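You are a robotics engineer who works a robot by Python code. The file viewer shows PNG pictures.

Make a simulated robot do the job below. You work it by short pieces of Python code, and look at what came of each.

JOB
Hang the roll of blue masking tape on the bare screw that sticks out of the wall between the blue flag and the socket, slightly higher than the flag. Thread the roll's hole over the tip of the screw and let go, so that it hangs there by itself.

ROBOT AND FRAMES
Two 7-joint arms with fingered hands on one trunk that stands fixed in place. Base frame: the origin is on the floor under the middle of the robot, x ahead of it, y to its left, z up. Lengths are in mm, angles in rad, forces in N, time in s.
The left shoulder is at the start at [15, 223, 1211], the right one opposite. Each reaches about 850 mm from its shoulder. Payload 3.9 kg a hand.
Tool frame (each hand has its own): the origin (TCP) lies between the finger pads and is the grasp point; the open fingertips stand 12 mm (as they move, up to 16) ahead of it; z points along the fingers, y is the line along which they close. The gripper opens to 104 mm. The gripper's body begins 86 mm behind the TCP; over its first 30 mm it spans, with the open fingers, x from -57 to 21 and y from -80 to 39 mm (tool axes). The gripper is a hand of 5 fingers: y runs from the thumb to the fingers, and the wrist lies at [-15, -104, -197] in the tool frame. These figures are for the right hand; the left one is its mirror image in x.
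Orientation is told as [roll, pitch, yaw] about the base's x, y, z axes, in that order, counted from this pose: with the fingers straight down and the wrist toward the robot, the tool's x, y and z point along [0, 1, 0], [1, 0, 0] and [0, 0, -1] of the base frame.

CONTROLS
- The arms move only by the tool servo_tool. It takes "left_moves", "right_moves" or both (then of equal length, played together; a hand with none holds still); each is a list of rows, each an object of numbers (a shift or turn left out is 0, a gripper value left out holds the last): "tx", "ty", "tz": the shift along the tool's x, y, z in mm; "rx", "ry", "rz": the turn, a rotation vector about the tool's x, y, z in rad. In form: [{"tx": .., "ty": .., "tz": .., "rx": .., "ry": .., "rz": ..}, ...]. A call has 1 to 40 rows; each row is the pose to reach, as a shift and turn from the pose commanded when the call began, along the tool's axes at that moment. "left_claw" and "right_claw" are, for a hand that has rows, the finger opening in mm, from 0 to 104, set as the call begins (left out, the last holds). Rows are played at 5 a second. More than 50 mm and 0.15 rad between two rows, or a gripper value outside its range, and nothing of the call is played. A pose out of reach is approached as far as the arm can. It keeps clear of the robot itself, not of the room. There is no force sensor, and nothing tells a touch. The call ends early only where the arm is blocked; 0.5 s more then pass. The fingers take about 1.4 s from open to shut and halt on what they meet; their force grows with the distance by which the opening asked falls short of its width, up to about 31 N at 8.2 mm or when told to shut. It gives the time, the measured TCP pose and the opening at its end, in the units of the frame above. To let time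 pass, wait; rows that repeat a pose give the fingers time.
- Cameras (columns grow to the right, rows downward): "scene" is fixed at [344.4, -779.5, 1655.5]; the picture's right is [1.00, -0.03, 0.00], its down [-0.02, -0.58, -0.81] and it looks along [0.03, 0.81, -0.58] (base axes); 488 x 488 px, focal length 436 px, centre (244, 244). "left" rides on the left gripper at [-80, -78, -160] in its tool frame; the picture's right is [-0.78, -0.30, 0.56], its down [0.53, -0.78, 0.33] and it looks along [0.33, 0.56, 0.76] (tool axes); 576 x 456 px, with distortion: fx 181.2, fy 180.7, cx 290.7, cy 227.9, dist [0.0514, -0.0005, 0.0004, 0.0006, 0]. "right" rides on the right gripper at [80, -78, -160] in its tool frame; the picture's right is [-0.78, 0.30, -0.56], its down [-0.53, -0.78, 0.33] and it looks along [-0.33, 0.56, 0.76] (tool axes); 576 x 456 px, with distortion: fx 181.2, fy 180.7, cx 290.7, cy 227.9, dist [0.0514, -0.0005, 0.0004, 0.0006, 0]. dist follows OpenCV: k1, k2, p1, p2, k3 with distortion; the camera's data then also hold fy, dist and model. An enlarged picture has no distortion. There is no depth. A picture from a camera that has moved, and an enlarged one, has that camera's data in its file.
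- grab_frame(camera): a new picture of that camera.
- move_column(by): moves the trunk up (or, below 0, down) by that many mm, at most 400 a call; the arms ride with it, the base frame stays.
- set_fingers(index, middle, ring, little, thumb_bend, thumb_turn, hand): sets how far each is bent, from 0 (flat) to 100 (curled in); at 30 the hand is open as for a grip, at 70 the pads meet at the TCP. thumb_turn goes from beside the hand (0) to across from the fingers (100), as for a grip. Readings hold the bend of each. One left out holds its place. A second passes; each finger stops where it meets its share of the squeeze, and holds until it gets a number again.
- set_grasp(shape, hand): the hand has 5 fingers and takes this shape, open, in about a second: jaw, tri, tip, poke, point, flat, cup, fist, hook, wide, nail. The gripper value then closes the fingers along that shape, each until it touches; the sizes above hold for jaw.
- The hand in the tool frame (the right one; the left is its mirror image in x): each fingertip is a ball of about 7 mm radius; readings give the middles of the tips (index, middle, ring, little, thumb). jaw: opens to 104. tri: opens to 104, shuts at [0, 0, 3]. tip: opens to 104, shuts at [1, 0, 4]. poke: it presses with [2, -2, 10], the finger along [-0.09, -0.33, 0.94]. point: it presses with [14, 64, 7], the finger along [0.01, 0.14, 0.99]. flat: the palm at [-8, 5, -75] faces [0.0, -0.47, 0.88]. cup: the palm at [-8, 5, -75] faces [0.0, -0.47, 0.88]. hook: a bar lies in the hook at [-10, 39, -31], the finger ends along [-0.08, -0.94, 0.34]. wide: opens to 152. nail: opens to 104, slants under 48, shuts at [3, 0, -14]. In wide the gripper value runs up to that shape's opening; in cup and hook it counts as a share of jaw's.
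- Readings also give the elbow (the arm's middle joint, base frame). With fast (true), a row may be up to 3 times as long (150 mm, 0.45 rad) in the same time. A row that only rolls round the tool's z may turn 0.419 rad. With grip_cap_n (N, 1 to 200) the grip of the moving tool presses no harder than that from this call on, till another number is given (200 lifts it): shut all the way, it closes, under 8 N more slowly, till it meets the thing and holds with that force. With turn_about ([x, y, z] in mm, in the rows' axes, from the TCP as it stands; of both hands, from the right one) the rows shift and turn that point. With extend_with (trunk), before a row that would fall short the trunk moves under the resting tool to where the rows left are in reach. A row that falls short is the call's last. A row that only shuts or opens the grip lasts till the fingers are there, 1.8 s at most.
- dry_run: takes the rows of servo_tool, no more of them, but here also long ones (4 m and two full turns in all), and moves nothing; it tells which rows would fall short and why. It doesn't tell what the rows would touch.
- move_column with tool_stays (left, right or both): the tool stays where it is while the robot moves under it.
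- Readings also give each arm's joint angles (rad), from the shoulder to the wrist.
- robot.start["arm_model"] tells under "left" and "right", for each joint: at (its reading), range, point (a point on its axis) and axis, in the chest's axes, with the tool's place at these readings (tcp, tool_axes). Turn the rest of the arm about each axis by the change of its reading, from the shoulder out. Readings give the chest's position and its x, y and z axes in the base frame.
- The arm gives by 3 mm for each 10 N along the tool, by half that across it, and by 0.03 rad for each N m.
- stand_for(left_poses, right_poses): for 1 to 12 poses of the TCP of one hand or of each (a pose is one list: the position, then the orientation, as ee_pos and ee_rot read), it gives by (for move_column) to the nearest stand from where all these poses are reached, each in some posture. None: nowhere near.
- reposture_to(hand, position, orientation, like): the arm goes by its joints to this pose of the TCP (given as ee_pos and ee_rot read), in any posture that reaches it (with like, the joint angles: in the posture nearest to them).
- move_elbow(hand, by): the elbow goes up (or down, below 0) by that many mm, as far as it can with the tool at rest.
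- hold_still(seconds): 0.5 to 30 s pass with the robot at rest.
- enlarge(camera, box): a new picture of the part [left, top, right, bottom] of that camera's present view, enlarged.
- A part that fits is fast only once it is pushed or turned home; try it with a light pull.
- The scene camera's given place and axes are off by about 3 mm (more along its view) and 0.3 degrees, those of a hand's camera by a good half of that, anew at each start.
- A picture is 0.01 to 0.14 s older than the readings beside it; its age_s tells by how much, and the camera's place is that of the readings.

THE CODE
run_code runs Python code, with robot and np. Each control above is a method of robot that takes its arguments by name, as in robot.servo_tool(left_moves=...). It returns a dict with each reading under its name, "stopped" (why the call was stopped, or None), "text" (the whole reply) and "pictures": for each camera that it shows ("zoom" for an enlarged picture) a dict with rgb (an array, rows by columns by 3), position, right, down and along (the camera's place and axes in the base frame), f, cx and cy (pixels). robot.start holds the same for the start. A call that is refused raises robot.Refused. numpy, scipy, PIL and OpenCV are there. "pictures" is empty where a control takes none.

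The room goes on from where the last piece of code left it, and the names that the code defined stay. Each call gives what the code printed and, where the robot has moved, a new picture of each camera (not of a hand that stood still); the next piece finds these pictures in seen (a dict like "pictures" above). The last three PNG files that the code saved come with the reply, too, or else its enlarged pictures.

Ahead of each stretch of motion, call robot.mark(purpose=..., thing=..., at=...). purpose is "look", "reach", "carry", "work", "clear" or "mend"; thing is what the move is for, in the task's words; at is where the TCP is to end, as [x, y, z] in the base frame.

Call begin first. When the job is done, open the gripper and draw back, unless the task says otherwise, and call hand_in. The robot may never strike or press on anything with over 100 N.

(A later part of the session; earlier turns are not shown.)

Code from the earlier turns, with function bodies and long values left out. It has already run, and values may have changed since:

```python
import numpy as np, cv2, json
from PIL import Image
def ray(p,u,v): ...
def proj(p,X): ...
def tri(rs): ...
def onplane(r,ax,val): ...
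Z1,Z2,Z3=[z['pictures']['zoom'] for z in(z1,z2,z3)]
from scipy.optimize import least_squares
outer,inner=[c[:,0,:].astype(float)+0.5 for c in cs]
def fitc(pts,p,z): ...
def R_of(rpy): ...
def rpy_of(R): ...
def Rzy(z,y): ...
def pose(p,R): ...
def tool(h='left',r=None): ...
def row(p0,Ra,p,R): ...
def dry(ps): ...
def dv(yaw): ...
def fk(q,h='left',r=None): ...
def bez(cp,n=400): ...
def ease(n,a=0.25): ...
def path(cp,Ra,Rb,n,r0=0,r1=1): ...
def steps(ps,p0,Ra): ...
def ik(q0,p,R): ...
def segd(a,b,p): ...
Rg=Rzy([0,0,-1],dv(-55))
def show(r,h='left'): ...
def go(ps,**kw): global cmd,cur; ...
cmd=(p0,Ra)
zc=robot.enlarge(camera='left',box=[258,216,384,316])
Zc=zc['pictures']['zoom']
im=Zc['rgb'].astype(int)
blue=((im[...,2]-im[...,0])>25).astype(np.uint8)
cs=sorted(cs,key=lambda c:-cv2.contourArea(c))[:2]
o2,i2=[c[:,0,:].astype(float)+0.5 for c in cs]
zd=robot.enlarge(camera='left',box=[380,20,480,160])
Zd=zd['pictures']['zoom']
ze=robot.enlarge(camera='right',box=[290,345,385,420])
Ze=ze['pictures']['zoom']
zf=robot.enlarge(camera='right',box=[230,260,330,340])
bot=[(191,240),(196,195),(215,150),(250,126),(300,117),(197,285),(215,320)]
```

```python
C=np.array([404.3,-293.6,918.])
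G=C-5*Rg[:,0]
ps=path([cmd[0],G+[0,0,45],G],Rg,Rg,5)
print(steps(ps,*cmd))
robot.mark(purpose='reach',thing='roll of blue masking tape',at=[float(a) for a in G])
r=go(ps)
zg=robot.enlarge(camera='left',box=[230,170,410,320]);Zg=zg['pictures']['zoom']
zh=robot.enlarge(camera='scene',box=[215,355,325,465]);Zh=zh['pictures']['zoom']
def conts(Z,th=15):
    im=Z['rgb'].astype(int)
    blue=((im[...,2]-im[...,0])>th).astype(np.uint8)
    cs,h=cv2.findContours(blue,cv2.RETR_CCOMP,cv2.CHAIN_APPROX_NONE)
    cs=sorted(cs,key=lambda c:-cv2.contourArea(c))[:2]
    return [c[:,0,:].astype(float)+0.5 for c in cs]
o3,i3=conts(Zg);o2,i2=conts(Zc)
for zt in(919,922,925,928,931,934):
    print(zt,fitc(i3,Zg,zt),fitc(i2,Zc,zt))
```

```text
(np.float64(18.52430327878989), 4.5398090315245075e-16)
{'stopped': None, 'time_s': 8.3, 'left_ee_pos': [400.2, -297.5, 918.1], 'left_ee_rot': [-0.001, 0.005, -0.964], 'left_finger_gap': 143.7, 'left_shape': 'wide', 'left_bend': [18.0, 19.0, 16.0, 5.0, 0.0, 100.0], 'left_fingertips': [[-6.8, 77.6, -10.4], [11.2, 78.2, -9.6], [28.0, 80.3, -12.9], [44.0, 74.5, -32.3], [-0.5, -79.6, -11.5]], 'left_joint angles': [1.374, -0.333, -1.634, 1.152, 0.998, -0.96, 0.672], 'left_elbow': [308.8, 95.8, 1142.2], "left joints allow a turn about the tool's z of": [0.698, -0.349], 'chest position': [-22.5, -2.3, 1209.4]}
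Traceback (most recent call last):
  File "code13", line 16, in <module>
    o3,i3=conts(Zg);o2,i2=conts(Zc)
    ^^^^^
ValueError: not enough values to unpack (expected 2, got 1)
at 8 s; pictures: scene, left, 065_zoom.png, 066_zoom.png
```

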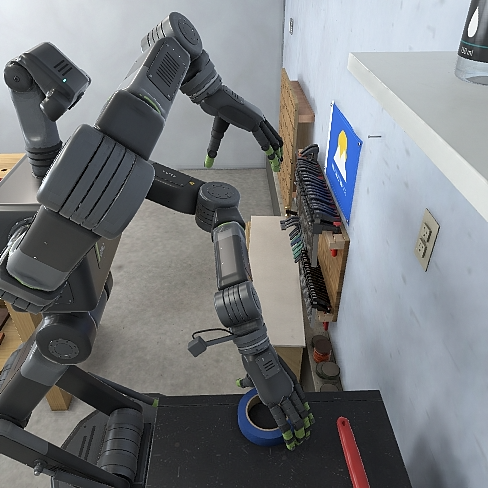

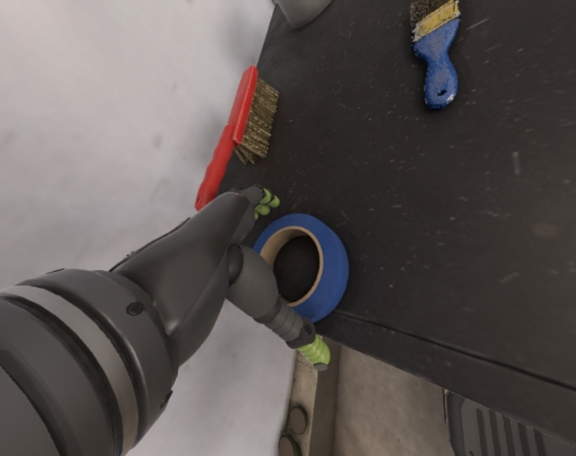

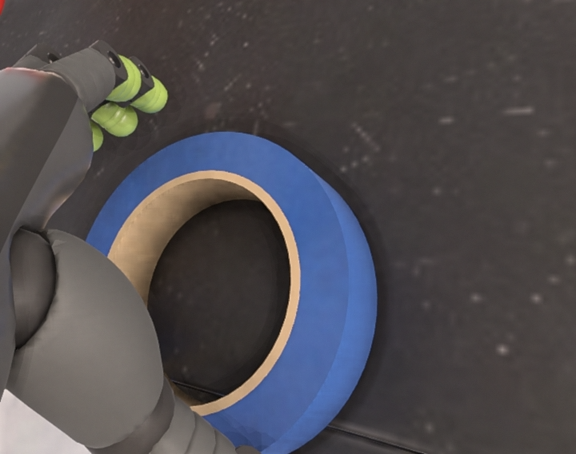

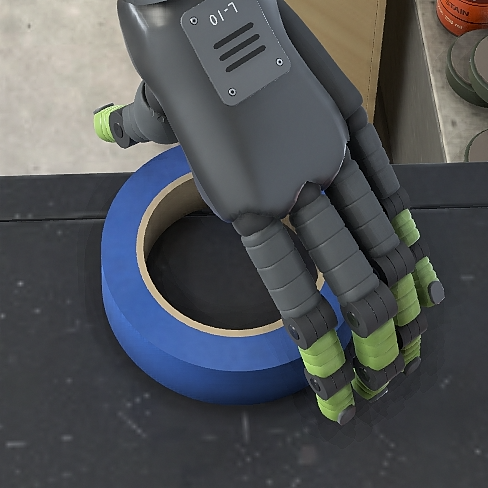

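```python
def core_edge(Z):
    im=Z['rgb'].astype(int)
    blue=((im[...,2]-im[...,0])>15).astype(np.uint8)
    tan=(((im[...,0]-im[...,2])>35)&(im[...,0]>im[...,1]+8)&(im[...,0]>130)).astype(np.uint8)
    cs,h=cv2.findContours(blue,cv2.RETR_LIST,cv2.CHAIN_APPROX_NONE)
    pts=np.vstack([c[:,0,:] for c in cs if len(c)>100])
    td=cv2.dilate(tan,np.ones((7,7),np.uint8))
    return pts[td[pts[:,1],pts[:,0]]>0].astype(float)+0.5
i3=core_edge(Zg);i2=core_edge(Zc);print(len(i3),len(i2))
for zt in(919,922,925,928,931,934):
    print(zt,fitc(i3,Zg,zt),fitc(i2,Zc,zt))
```

```text
433 747
919 (array([ 411.7, -295.2,   43.8]), np.float64(0.11771752088983382)) (array([ 408.3, -294.2,   42.9]), np.float64(0.09185390214730492))
922 (array([ 409.4, -294.9,   43. ]), np.float64(0.11552534938436576)) (array([ 406.6, -293.9,   42.3]), np.float64(0.0906661355852863))
925 (array([ 407.2, -294.6,   42.2]), np.float64(0.11333318057815049)) (array([ 405. , -293.5,   41.8]), np.float64(0.08947836905928017))
928 (array([ 404.9, -294.4,   41.4]), np.float64(0.11114101440306655)) (array([ 403.4, -293.2,   41.2]), np.float64(0.08829060256808334))
931 (array([ 402.7, -294.1,   40.5]), np.float64(0.1089488507958258)) (array([ 401.7, -292.8,   40.7]), np.float64(0.08710283611042184))
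934 (array([ 400.4, -293.8,   39.7]), np.float64(0.10675668969010192)) (array([ 400.1, -292.5,   40.1]), np.float64(0.08591506968499849))
at 8 s; pictures: none, as the robot has not moved
```

```python
C=np.array([403,-293.8,920.])
G=C-5*Rg[:,0]
robot.mark(purpose='reach',thing='roll of blue masking tape',at=[float(a) for a in G])
r=go([(G,Rg)]*4,left_claw=96)
zg=robot.enlarge(camera='left',box=[230,170,410,340]);Zg=zg['pictures']['zoom']
zh=robot.enlarge(camera='scene',box=[215,355,325,465]);Zh=zh['pictures']['zoom']
```

```text
{'stopped': None, 'time_s': 9.6, 'left_ee_pos': [399.3, -296.9, 920.2], 'left_ee_rot': [0.001, 0.006, -0.962], 'left_finger_gap': 107.1, 'left_shape': 'wide', 'left_bend': [31.0, 31.0, 34.0, 33.0, 15.0, 100.0], 'left_fingertips': [[-6.1, 57.0, 3.6], [11.1, 56.6, 4.0], [27.3, 53.4, 0.5], [44.0, 54.0, -16.8], [0.3, -65.0, -0.4]], 'left_joint angles': [1.379, -0.332, -1.632, 1.159, 0.998, -0.967, 0.675], 'left_elbow': [310.3, 97.7, 1144.9], "left joints allow a turn about the tool's z of": [0.698, -0.349], 'chest position': [-22.6, -2.3, 1209.4]}
at 10 s; pictures: scene, left, 069_zoom.png, 070_zoom.png
```

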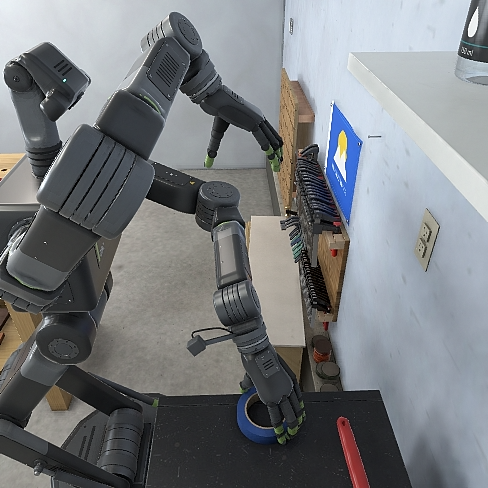

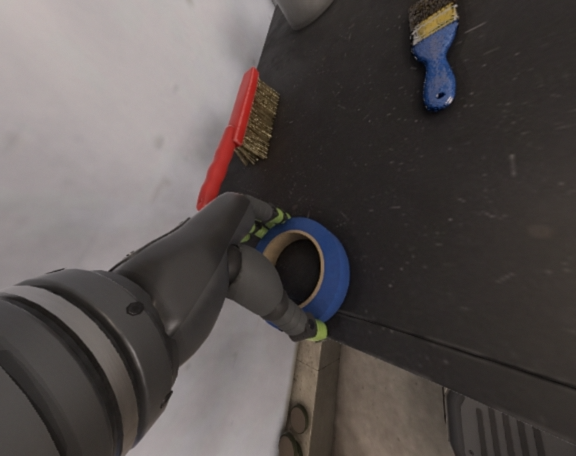

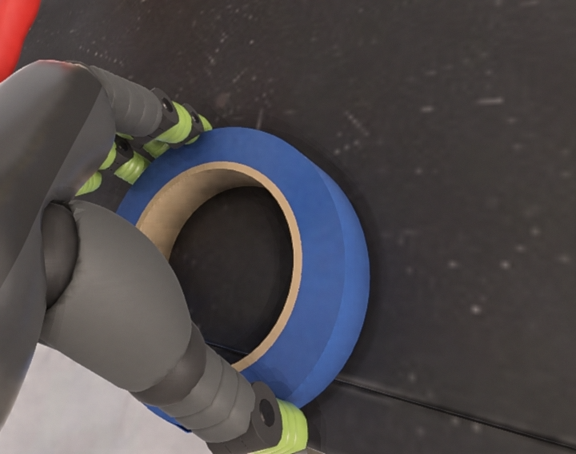

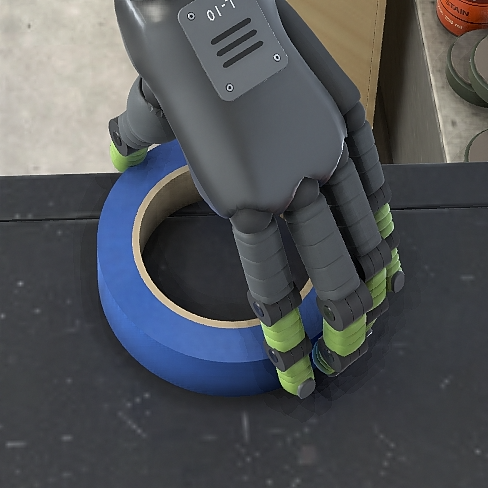

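```python
RC=40.7
def fitpose(Z,pts,r=None):
    p,R=tool('left',r)
    rs=[ray(Z,*q) for q in pts];o=R.T@(rs[0][0]-p);D=np.array([R.T@d for _,d in rs])
    def f(a):
        n=np.array([a[3],a[4],1]);n/=np.linalg.norm(n)
        X=o+D*(((a[:3]-o)@n)/(D@n))[:,None]
        return np.linalg.norm(X-a[:3],axis=1)-RC
    s=least_squares(f,[5,-4,-10,0,0],loss='soft_l1',f_scale=0.3)
    return s.x[:3],np.degrees(s.x[3:]),round(float(np.std(s.fun)),2)
print('on table',fitpose(Zg,core_edge(Zg)))
up=G+[0,0,70]-15*dv(-55)
ps=path([G,G+[0,0,45],up],Rg,Rg,5)
robot.mark(purpose='carry',thing='roll of blue masking tape',at=[734.,327.,1180.])
r=go(ps)
zg=robot.enlarge(camera='left',box=[230,170,410,340]);Zi=zg['pictures']['zoom']
print('lifted',fitpose(Zi,core_edge(Zi)))
zh=robot.enlarge(camera='scene',box=[215,335,325,445]);Zh=zh['pictures']['zoom']
```

```text
on table (array([  5.8,  -6.1, -10.6]), array([-0.1,  0.4]), 0.11)
{'stopped': None, 'time_s': 11.1, 'left_ee_pos': [389.1, -285.2, 990.8], 'left_ee_rot': [0.001, 0.006, -0.962], 'left_finger_gap': 103.2, 'left_shape': 'wide', 'left_bend': [32.0, 31.0, 35.0, 36.0, 34.0, 97.0], 'left_fingertips': [[-6.3, 55.8, 4.4], [11.1, 56.6, 4.0], [26.8, 53.3, -0.2], [42.4, 52.4, -15.4], [0.9, -64.1, -0.9]], 'left_joint angles': [1.484, -0.283, -1.525, 1.295, 1.056, -1.098, 0.698], 'left_elbow': [321.6, 113.1, 1177.3], "left joints allow a turn about the tool's z of": [1.047, -0.524], 'chest position': [-22.4, -2.2, 1209.4]}
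lifted (array([ 6.5, -4.3, -5.9]), array([1.2, 1.4]), 0.1)
at 11 s; pictures: scene, left, 073_zoom.png, 074_zoom.png
```

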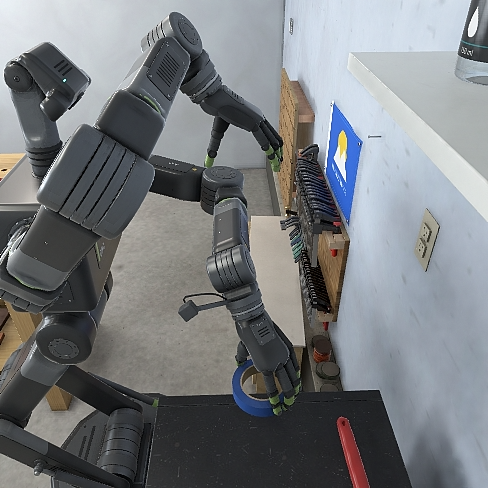

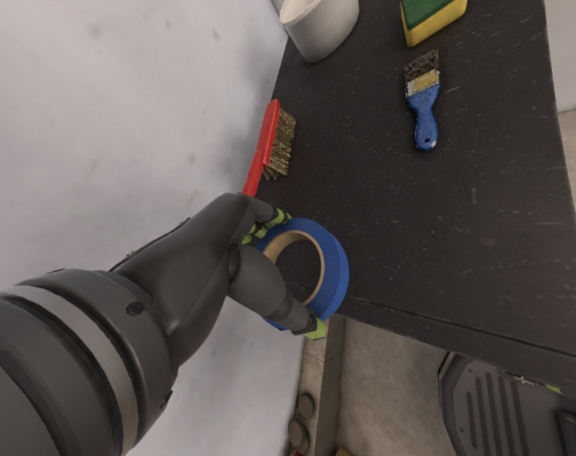

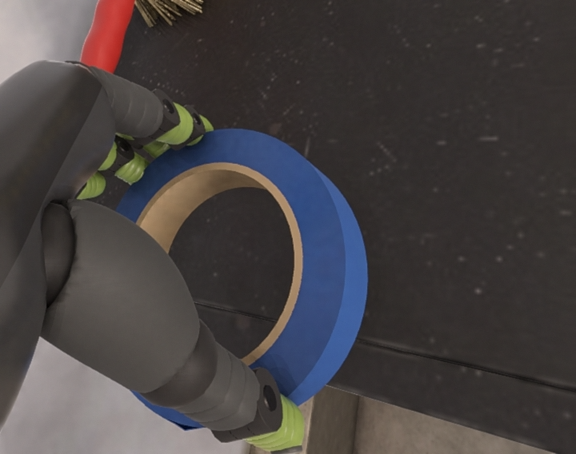

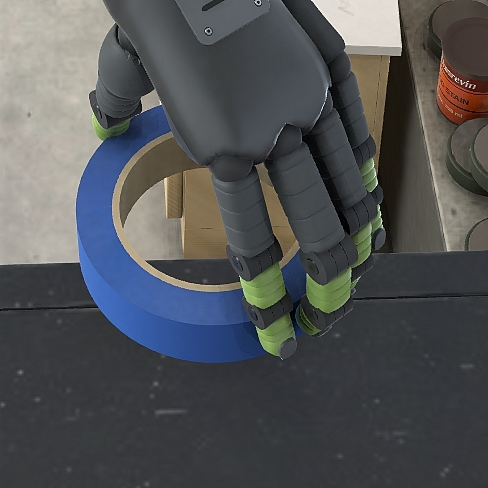

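```python
import time
for k in range(3):
    z=robot.enlarge(camera='left',box=[230,170,410,340]);Zi=z['pictures']['zoom']
    print(z.get('time_s'),fitpose(Zi,core_edge(Zi)),z.get('left_finger_gap'),z.get('left_fingertips'))
    time.sleep(1.0)
z=robot.enlarge(camera='left',box=[270,290,350,354])
```

```text
None (array([ 5.7, -5.6, -8.6]), array([1.2, 0.1]), 3.22) None None
None (array([ 5.3, -6.3, -9.8]), array([ 1.1, -0.5]), 3.65) None None
None (array([ 5.9, -5.2, -7.8]), array([1.2, 0.5]), 2.63) None None
at 11 s; pictures: 077_zoom.png, 078_zoom.png, 079_zoom.png
```

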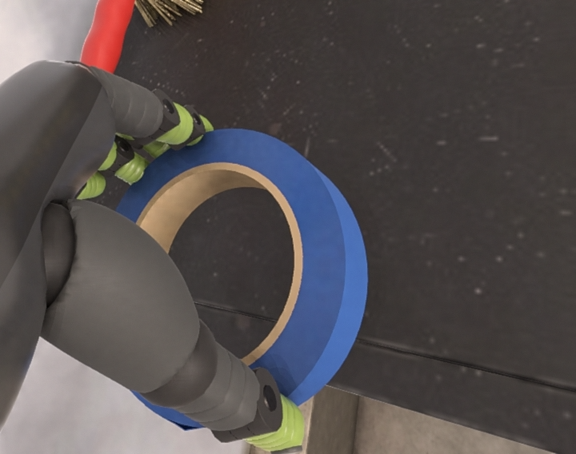

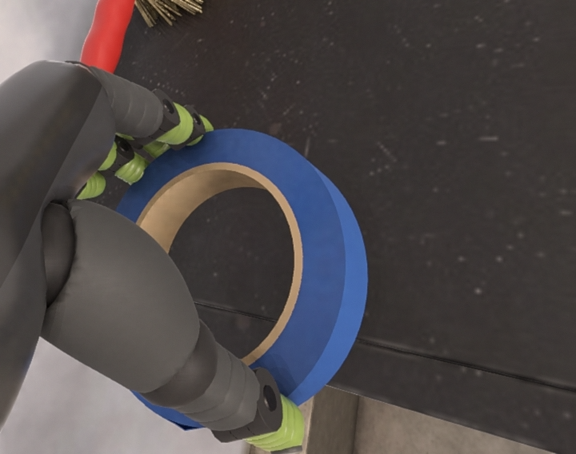

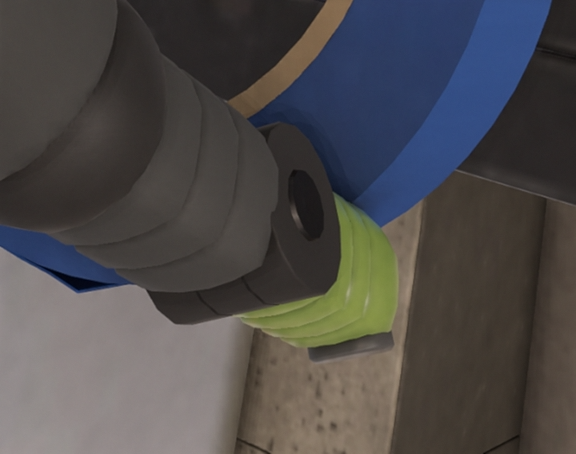

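```python
def fitpose2(Z,pts,r=None,x0=(6,-4,-7,0,0)):
    p,R=tool('left',r)
    rs=[ray(Z,*q) for q in pts];o=R.T@(rs[0][0]-p);D=np.array([R.T@d for _,d in rs])
    def f(a,D):
        n=np.array([a[3],a[4],1]);n/=np.linalg.norm(n)
        X=o+D*(((a[:3]-o)@n)/(D@n))[:,None]
        return np.linalg.norm(X-a[:3],axis=1)-RC
    x=np.array(x0,float)
    for th in(8,3,1,0.5):
        m=abs(f(x,D))<th
        s=least_squares(f,x,args=(D[m],),loss='soft_l1',f_scale=0.2);x=s.x
    return np.round(x[:3],2),np.degrees(x[3:]),round(float(np.std(s.fun)),2),int(m.sum())
print(fitpose2(Zi,core_edge(Zi)))
r=robot.hold_still(seconds=1.0);cur=r;show(r)
z=robot.enlarge(camera='left',box=[230,170,410,340]);Zj=z['pictures']['zoom']
print(fitpose2(Zj,core_edge(Zj)))
```

```text
(array([ 6.5, -4.4, -6.2]), array([1.4, 1.3]), 0.11, 321)
{'stopped': None, 'time_s': 12.1, 'left_ee_pos': [389.3, -284.9, 991.0], 'left_ee_rot': [0.001, 0.006, -0.962], 'left_finger_gap': 99.4, 'left_shape': 'wide', 'left_bend': [35.0, 33.0, 36.0, 40.0, 30.0, 97.0], 'left_fingertips': [[-6.1, 51.5, 4.5], [11.2, 55.2, 4.1], [26.6, 50.9, -0.2], [42.8, 47.8, -13.3], [0.1, -65.3, 0.1]], 'left_joint angles': [1.484, -0.281, -1.525, 1.295, 1.056, -1.098, 0.698], 'left_elbow': [321.6, 113.1, 1177.3], 'chest position': [-22.4, -2.2, 1209.4]}
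(array([ 6.4, -6.2, -5.4]), array([0.6, 2.3]), 0.11, 310)
at 12 s; pictures: scene, left, 081_zoom.png
```

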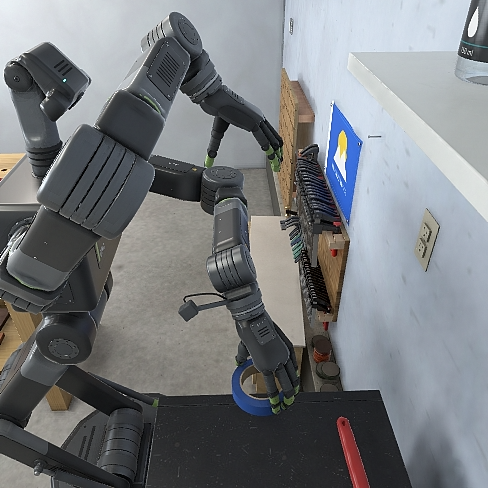

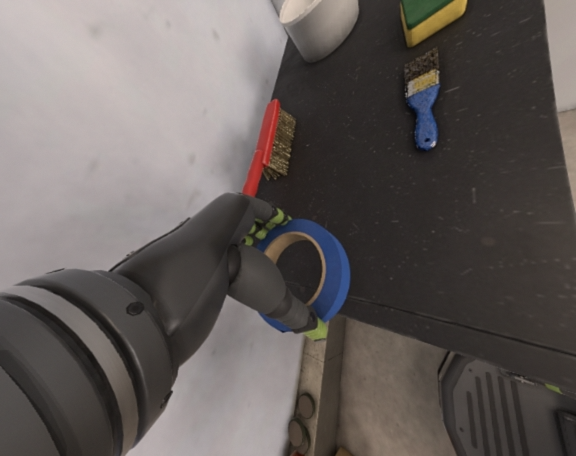

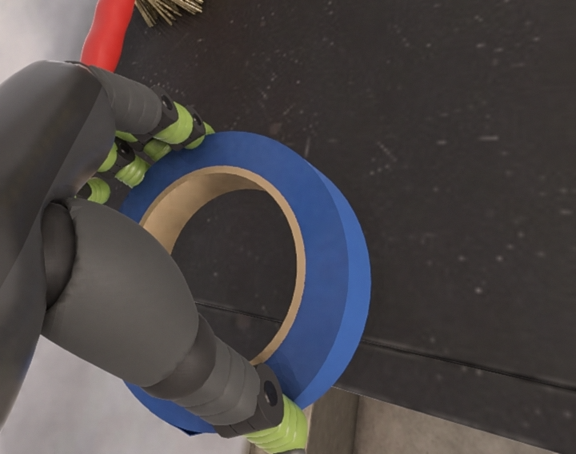

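```python
r=robot.hold_still(seconds=1.5);cur=r;show(r)
z=robot.enlarge(camera='left',box=[230,170,410,340]);Zk=z['pictures']['zoom']
print(fitpose2(Zk,core_edge(Zk)))
z=robot.enlarge(camera='left',box=[270,290,350,354])
z=robot.enlarge(camera='scene',box=[222,340,306,424])
```

```text
{'stopped': None, 'time_s': 13.6, 'left_ee_pos': [389.2, -285.0, 991.0], 'left_ee_rot': [0.001, 0.006, -0.962], 'left_finger_gap': 99.3, 'left_shape': 'wide', 'left_bend': [35.0, 33.0, 37.0, 40.0, 16.0, 97.0], 'left_fingertips': [[-6.1, 51.5, 4.5], [11.2, 55.2, 4.1], [27.7, 51.7, 1.4], [42.8, 47.8, -13.3], [0.0, -65.0, -0.9]], 'left_joint angles': [1.484, -0.281, -1.525, 1.295, 1.056, -1.098, 0.698], 'left_elbow': [321.6, 113.1, 1177.3], 'chest position': [-22.4, -2.2, 1209.4]}
(array([ 6.3, -7.2, -6. ]), array([0.3, 2. ]), 0.11, 243)
at 14 s; pictures: scene, 084_zoom.png, 085_zoom.png, 086_zoom.png
```

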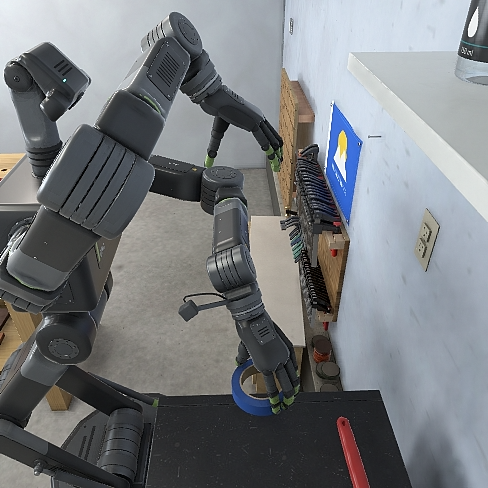

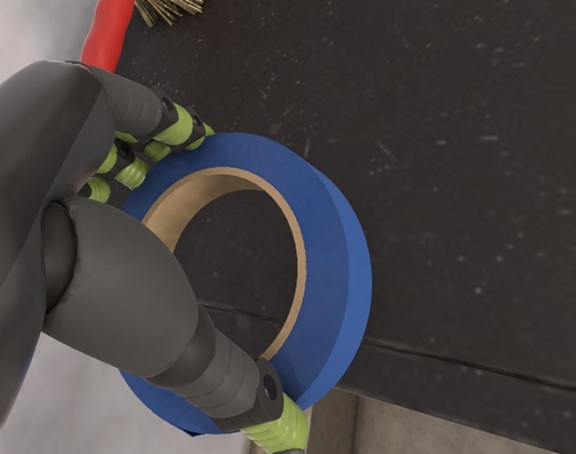

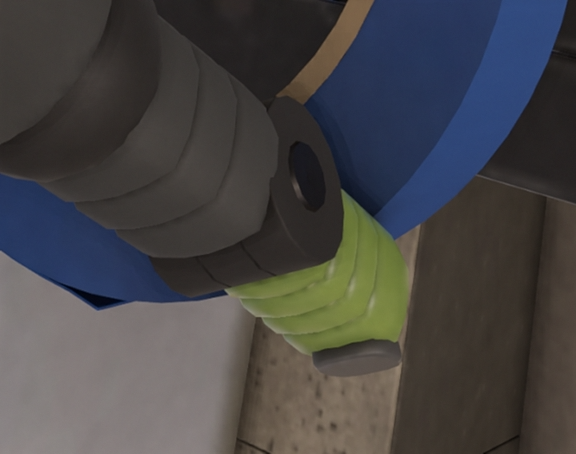

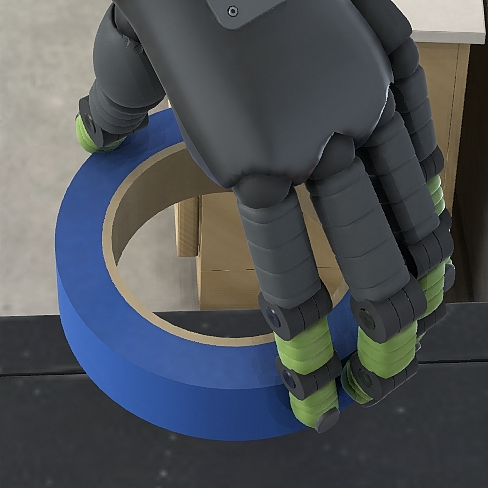

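```python
def overlay(Z,name,c,tilt,r=None):
    r=r or cur;p,R=tool('left',r);im=Z['rgb'].copy()
    n=np.r_[np.radians(tilt),1];n/=np.linalg.norm(n);e1=np.cross([0,1,0],n);e1/=np.linalg.norm(e1);e2=np.cross(n,e1)
    a=np.linspace(0,2*np.pi,120)[:,None]
    for rad,h in((56,0),(56,24),(RC,0)):
        X=p+(c+h*n+rad*(np.cos(a)*e1+np.sin(a)*e2))@R.T
        for u in proj(Z,X): cv2.circle(im,(int(u[0]),int(u[1])),1,(255,255,0),-1)
    for t in r['left_fingertips']:
        X=p+R@np.array(t);u=proj(Z,X)[0];d=(X-Z['position'])@Z['along']
        cv2.circle(im,(int(u[0]),int(u[1])),int(7*Z['f']/d),(255,0,0),1)
    Image.fromarray(im).save(name)
Zs=z['pictures']['zoom']
Zt=robot.enlarge(camera='left',box=[255,275,355,355])['pictures']['zoom']
for Z,nm in((Zk,'o1.png'),(Zs,'o2.png'),(Zt,'o3.png')): overlay(Z,nm,np.array([6.3,-7.2,-6.]),[0.3,2.0])
```

```text
at 14 s; pictures: o1.png, o2.png, o3.png
```

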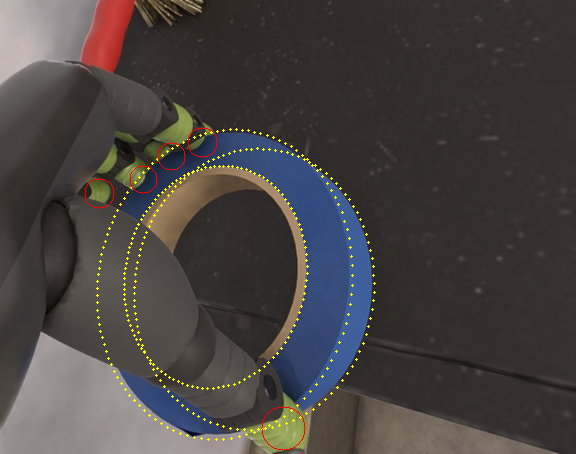

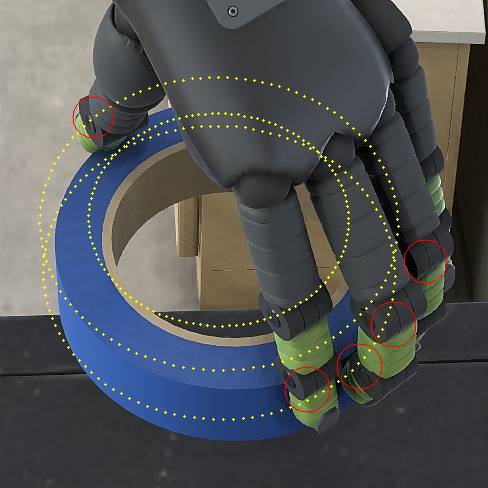

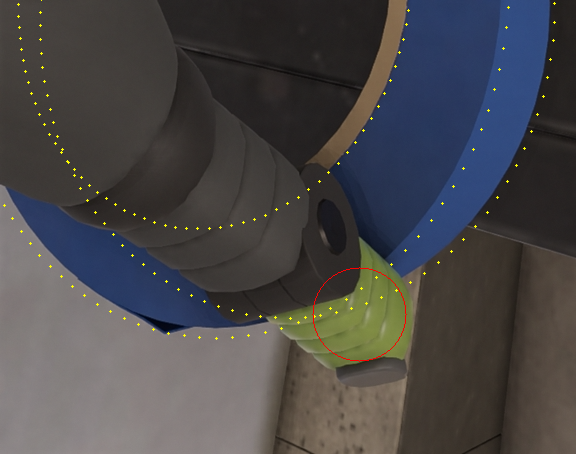

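```python
r=robot.hold_still(seconds=1.5);cur=r;show(r)
z=robot.enlarge(camera='left',box=[230,170,410,340]);Zl=z['pictures']['zoom']
print(fitpose2(Zl,core_edge(Zl)))
z=robot.enlarge(camera='left',box=[270,290,350,354])
```

```text
{'stopped': None, 'time_s': 15.1, 'left_ee_pos': [390.5, -285.0, 991.4], 'left_ee_rot': [0.001, 0.006, -0.962], 'left_finger_gap': 93.6, 'left_shape': 'wide', 'left_bend': [33.0, 33.0, 33.0, 34.0, 35.0, 98.0], 'left_fingertips': [[-6.0, 55.4, 4.2], [10.0, 55.0, 3.3], [27.6, 55.1, -0.1], [43.0, 53.2, -15.9], [-0.6, -55.7, 2.8]], 'left_joint angles': [1.484, -0.281, -1.525, 1.295, 1.056, -1.1, 0.696], 'left_elbow': [321.6, 113.1, 1177.3], 'chest position': [-22.5, -2.2, 1209.4]}
(array([-55. , -91. , -96.1]), array([3.5e+09, 8.1e+08]), 0.22, 174)
at 15 s; pictures: scene, left, 090_zoom.png, 091_zoom.png
```

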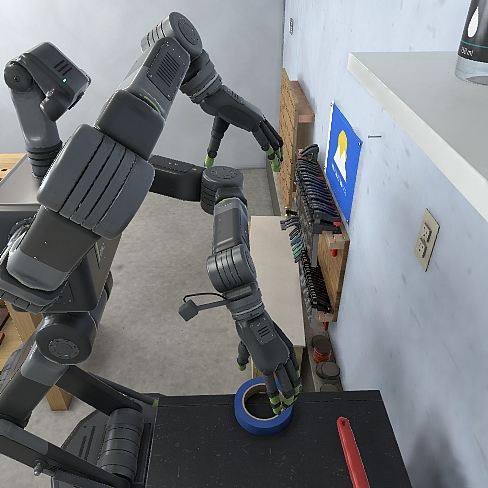

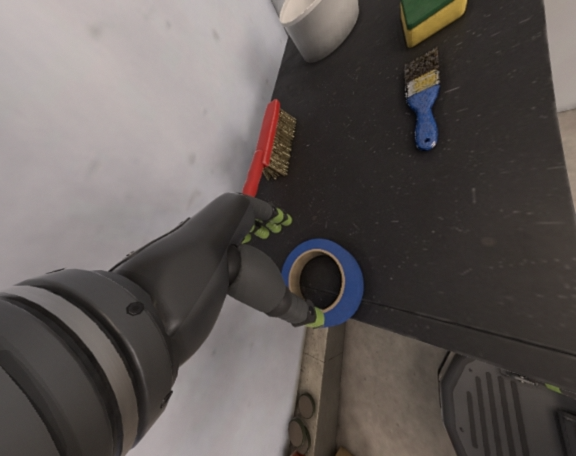

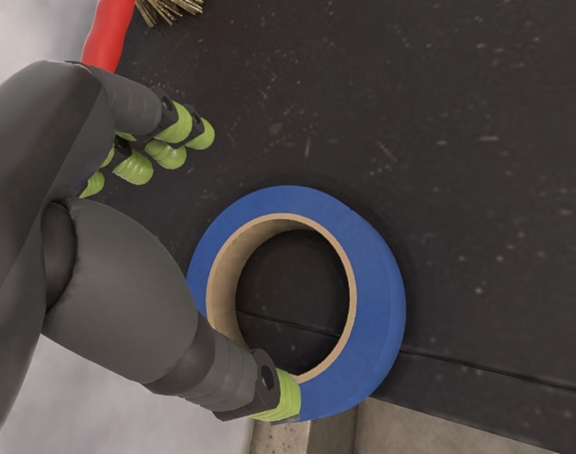

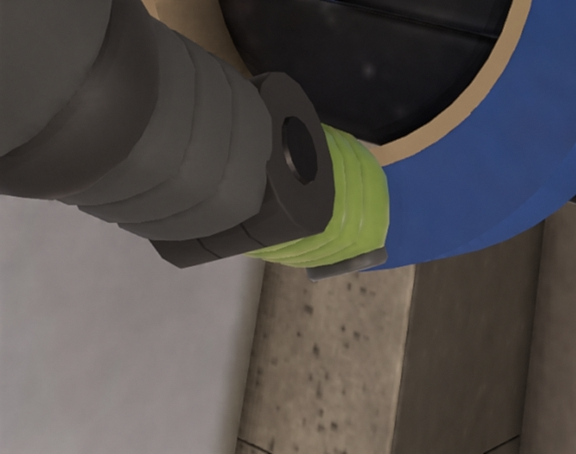

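```python
def fitc2(pts,p,z,c0):
    X=np.array([onplane(ray(p,*q),2,z) for q in pts]);x=np.array([*c0,41.])
    f=lambda a,X:np.hypot(X[:,0]-a[0],X[:,1]-a[1])-a[2]
    for th in(20,6,2,0.7):
        m=abs(f(x,X))<th;s=least_squares(f,x,args=(X[m],),loss='soft_l1',f_scale=.3);x=s.x
    return x,round(float(np.std(s.fun)),2),int(m.sum())
e=core_edge(Zl)
for zt in(927,930,933): print(zt,fitc2(e,Zl,zt,(395,-280)))
C2=np.r_[fitc2(e,Zl,930,(395,-280))[0][:2],918]
z=robot.enlarge(camera='scene',box=[220,362,310,452])
p0,Ra=cmd
for yaw in(-45,-55,-65,-75,-85):
  for tilt in (0,5,10):
    d=dv(yaw);t=np.radians(tilt)
    R=Rzy(np.array([0,0,-1])*np.cos(t)+d*np.sin(t),d)
    Gf=C2+46.5*d
    r=dry([(Gf+[0,0,45],R),(Gf,R)]);print(yaw,tilt,r['text'][:150].replace('\n',' | '))
```

```text
927 (array([ 396.9, -272.9,   41.4]), 0.14, 348)
930 (array([ 395.3, -272.8,   40.8]), 0.13, 348)
933 (array([ 393.8, -272.8,   40.3]), 0.13, 348)
-45 0 every row is in reach | left fingertips at the last pose, as now bent (base frame): [[463.0, -350.0, 914.0], [474.0, -338.0, 914.0], [487.0, -326.0, 918
-45 5 every row is in reach | left fingertips at the last pose, as now bent (base frame): [[463.0, -350.0, 919.0], [475.0, -338.0, 919.0], [487.0, -325.0, 923
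-45 10 every row is in reach | left fingertips at the last pose, as now bent (base frame): [[463.0, -350.0, 924.0], [474.0, -338.0, 924.0], [487.0, -325.0, 928
-55 0 every row is in reach | left fingertips at the last pose, as now bent (base frame): [[449.0, -360.0, 914.0], [462.0, -351.0, 914.0], [477.0, -341.0, 918
-55 5 every row is in reach | left fingertips at the last pose, as now bent (base frame): [[449.0, -360.0, 919.0], [462.0, -351.0, 919.0], [477.0, -341.0, 923
-55 10 every row is in reach | left fingertips at the last pose, as now bent (base frame): [[449.0, -360.0, 924.0], [462.0, -351.0, 924.0], [476.0, -340.0, 928
-65 0 every row is in reach | left fingertips at the last pose, as now bent (base frame): [[433.0, -368.0, 914.0], [448.0, -361.0, 914.0], [464.0, -354.0, 918
-65 5 every row is in reach | left fingertips at the last pose, as now bent (base frame): [[433.0, -368.0, 919.0], [448.0, -362.0, 919.0], [464.0, -354.0, 923
-65 10 every row is in reach | left fingertips at the last pose, as now bent (base frame): [[433.0, -368.0, 924.0], [448.0, -361.0, 924.0], [464.0, -353.0, 928
-75 0 every row is in reach | left fingertips at the last pose, as now bent (base frame): [[416.0, -373.0, 914.0], [432.0, -369.0, 914.0], [449.0, -364.0, 918
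-75 5 every row is in reach | left fingertips at the last pose, as now bent (base frame): [[416.0, -373.0, 919.0], [432.0, -369.0, 919.0], [449.0, -364.0, 923
-75 10 every row is in reach | left fingertips at the last pose, as now bent (base frame): [[416.0, -373.0, 924.0], [431.0, -369.0, 924.0], [449.0, -364.0, 928
-85 0 left hand would fall short: row 2 (row 2: joint 2 at its end (1 is at the shoulder); short by 30.0 mm and 0.017 rad; the last pose is in reach with th
-85 5 every row is in reach | left fingertips at the last pose, as now bent (base frame): [[398.0, -375.0, 919.0], [414.0, -374.0, 919.0], [432.0, -372.0, 923
-85 10 every row is in reach | left fingertips at the last pose, as now bent (base frame): [[398.0, -375.0, 924.0], [414.0, -374.0, 924.0], [432.0, -371.0, 928
at 15 s; pictures: scene, 093_zoom.png
```

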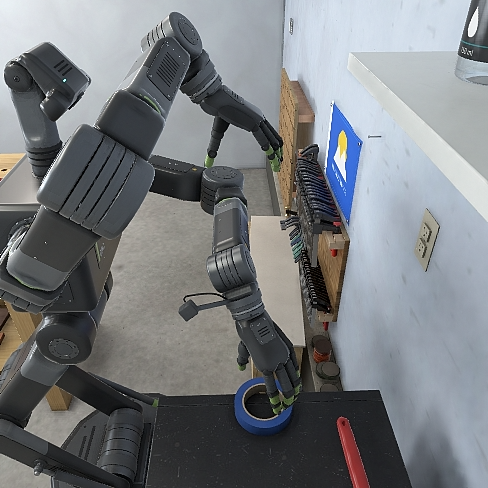

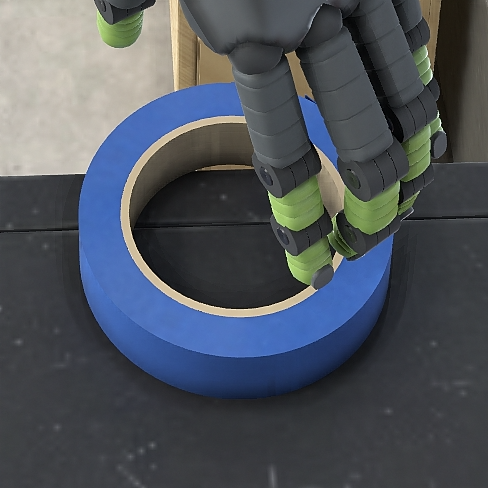

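```python
d=dv(-55)
Gf=np.r_[C2[:2],923.5]+46*d
ps=path([cmd[0],Gf+[0,0,50],Gf],Rg,Rg,7)
print(Gf,steps(ps,*cmd))
robot.mark(purpose='mend',thing='roll of blue masking tape',at=[float(a) for a in Gf])
r=robot.set_grasp(shape='jaw',hand='left')
r=go(ps,left_claw=46)
z=robot.enlarge(camera='left',box=[230,200,410,400]);Zm=z['pictures']['zoom']
print(fitpose2(Zm,core_edge(Zm),x0=(0,-46,-7,0,0)))
z=robot.enlarge(camera='scene',box=[220,362,320,462])
```

```text
[ 421.7 -310.5  923.5] (np.float64(15.118497547300215), 0.0)
{'stopped': None, 'time_s': 17.8, 'left_ee_pos': [422.8, -312.2, 923.9], 'left_ee_rot': [0.002, 0.006, -0.964], 'left_finger_gap': 45.9, 'left_shape': 'jaw', 'left_bend': [52.0, 53.0, 53.0, 52.0, 52.0, 100.0], 'left_fingertips': [[-5.8, 30.3, 3.6], [11.4, 30.2, 3.9], [28.1, 29.7, 0.8], [43.5, 33.0, -12.6], [0.3, -31.0, 3.0]], 'left_joint angles': [1.367, -0.398, -1.595, 0.99, 1.047, -0.939, 0.546], 'left_elbow': [302.2, 75.1, 1144.1], "left joints allow a turn about the tool's z of": [0.349, 0.0], 'chest position': [-22.5, -2.4, 1209.6]}
(array([  2.4, -47.4,  -4.7]), array([-0. ,  0.4]), 0.1, 512)
at 18 s; pictures: scene, left, 112_zoom.png, 113_zoom.png
```

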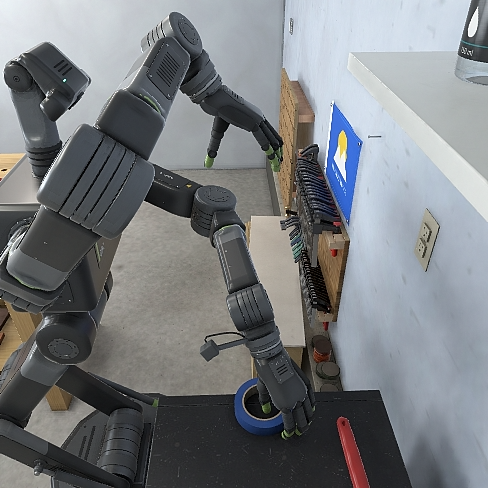

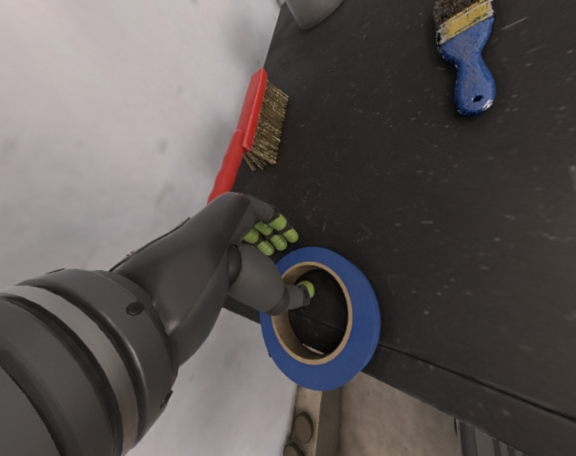

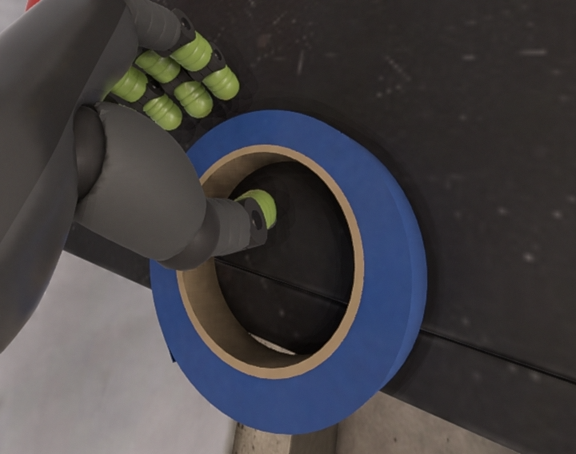

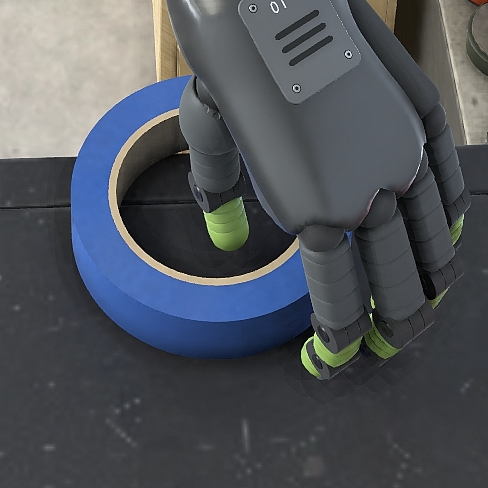

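```python
p0,Ra=cmd
G2=Gf+Rg@np.array([0.5,-1.5,5.0])
t=dry([(G2,Rg)])['text'];print(t)
if t.startswith('every row'):
    robot.mark(purpose='mend',thing='roll of blue masking tape',at=[float(a) for a in G2])
    r=go([(G2,Rg)]*7,left_claw=0,grip_cap_n=20)
    z=robot.enlarge(camera='left',box=[230,200,410,400]);Zm=z['pictures']['zoom']
    print(fitpose2(Zm,core_edge(Zm),x0=(0,-46,-10,0,0)))
    z=robot.enlarge(camera='scene',box=[220,362,320,462])
```

```text
every row is in reach
left fingertips at the last pose, as now bent (base frame): [[434.0, -338.0, 915.0], [448.0, -328.0, 915.0], [462.0, -318.0, 919.0], [476.0, -312.0, 931.0], [404.0, -284.0, 916.0]]
{'stopped': None, 'time_s': 19.7, 'left_ee_pos': [422.0, -308.5, 918.3], 'left_ee_rot': [0.002, 0.006, -0.964], 'left_finger_gap': 9.7, 'left_shape': 'jaw', 'left_bend': [66.0, 68.0, 70.0, 71.0, 64.0, 100.0], 'left_fingertips': [[-5.5, 10.7, 4.2], [11.2, 10.1, 4.0], [28.0, 6.7, -0.8], [42.7, 6.5, -11.7], [-0.2, -14.1, 2.7]], 'left_joint angles': [1.36, -0.391, -1.6, 0.995, 1.04, -0.934, 0.55], 'left_elbow': [299.5, 80.1, 1143.6], "left joints allow a turn about the tool's z of": [0.349, 0.0], 'chest position': [-22.4, -2.4, 1209.5]}
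(array([ -0.5, -48.6, -11.3]), array([0. , 0.6]), 0.1, 524)
at 20 s; pictures: scene, left, 117_zoom.png, 118_zoom.png
```

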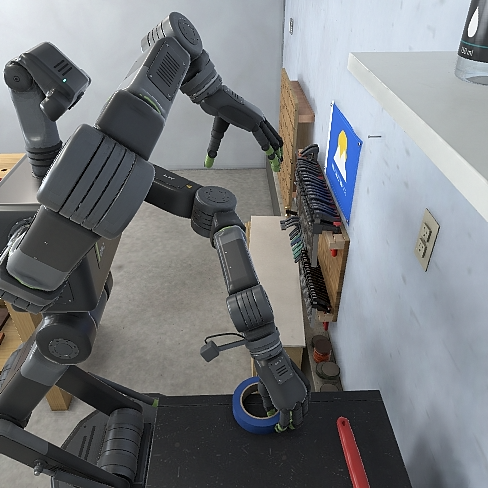

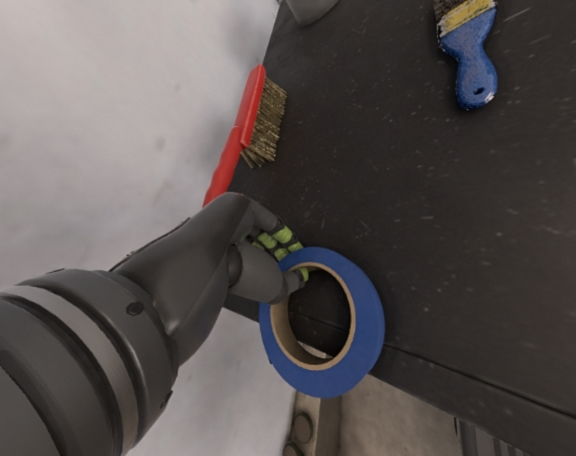

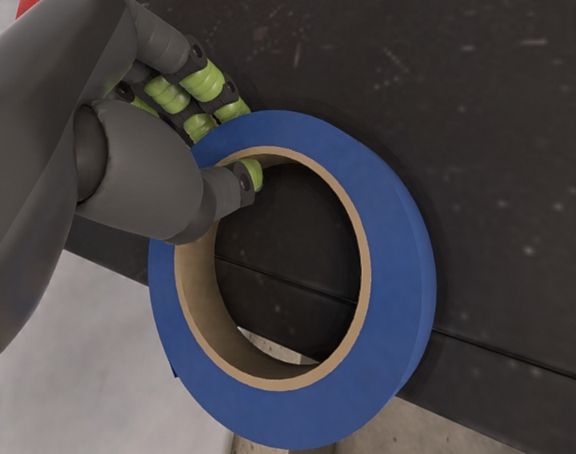

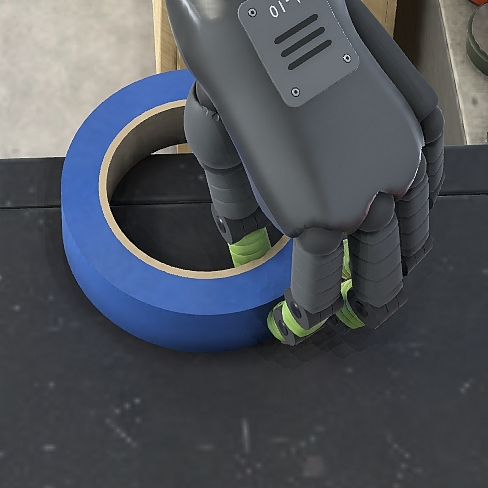

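```python
up=G2+[0,0,35]
ps=path([G2,up],Rg,Rg,3)
robot.mark(purpose='carry',thing='roll of blue masking tape',at=[738.,367.,1203.])
r=go(ps)
def meas(x0=(0,-48,-11,0,0)):
    Z=robot.enlarge(camera='left',box=[220,200,420,420])['pictures']['zoom']
    o=fitpose2(Z,core_edge(Z),x0=x0);print(o);return Z,o
Zn,o=meas()
r=robot.hold_still(seconds=2.0);cur=r;show(r)
Zn,o=meas()
z=robot.enlarge(camera='scene',box=[220,352,320,452])
```

```text
{'stopped': None, 'time_s': 20.9, 'left_ee_pos': [419.7, -309.7, 954.5], 'left_ee_rot': [0.002, 0.004, -0.964], 'left_finger_gap': 7.3, 'left_shape': 'jaw', 'left_bend': [67.0, 69.0, 70.0, 71.0, 64.0, 100.0], 'left_fingertips': [[-6.9, 11.5, 4.1], [11.3, 8.8, 3.5], [28.1, 6.3, 0.2], [43.2, 5.8, -12.2], [-1.1, -13.8, 2.9]], 'left_joint angles': [1.414, -0.384, -1.548, 1.037, 1.063, -0.995, 0.553], 'left_elbow': [308.1, 82.1, 1160.7], "left joints allow a turn about the tool's z of": [0.524, -0.175], 'chest position': [-22.4, -2.6, 1209.6]}
(array([ -1.5, -49.5,  -9.1]), array([0.4, 1.5]), 0.1, 470)
{'stopped': None, 'time_s': 22.9, 'left_ee_pos': [419.9, -309.5, 954.5], 'left_ee_rot': [0.002, 0.004, -0.964], 'left_finger_gap': 6.8, 'left_shape': 'jaw', 'left_bend': [67.0, 69.0, 71.0, 71.0, 64.0, 100.0], 'left_fingertips': [[-6.8, 9.5, 4.4], [11.3, 8.8, 3.5], [26.7, 5.2, -0.1], [43.2, 5.8, -12.2], [-1.1, -13.8, 2.9]], 'left_joint angles': [1.414, -0.384, -1.548, 1.037, 1.063, -0.995, 0.553], 'left_elbow': [308.1, 82.1, 1160.7], 'chest position': [-22.4, -2.4, 1209.6]}
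(array([ -2.2, -49.9,  -8.5]), array([0.6, 2.5]), 0.11, 473)
at 23 s; pictures: scene, left, 121_zoom.png, 123_zoom.png, 124_zoom.png
```

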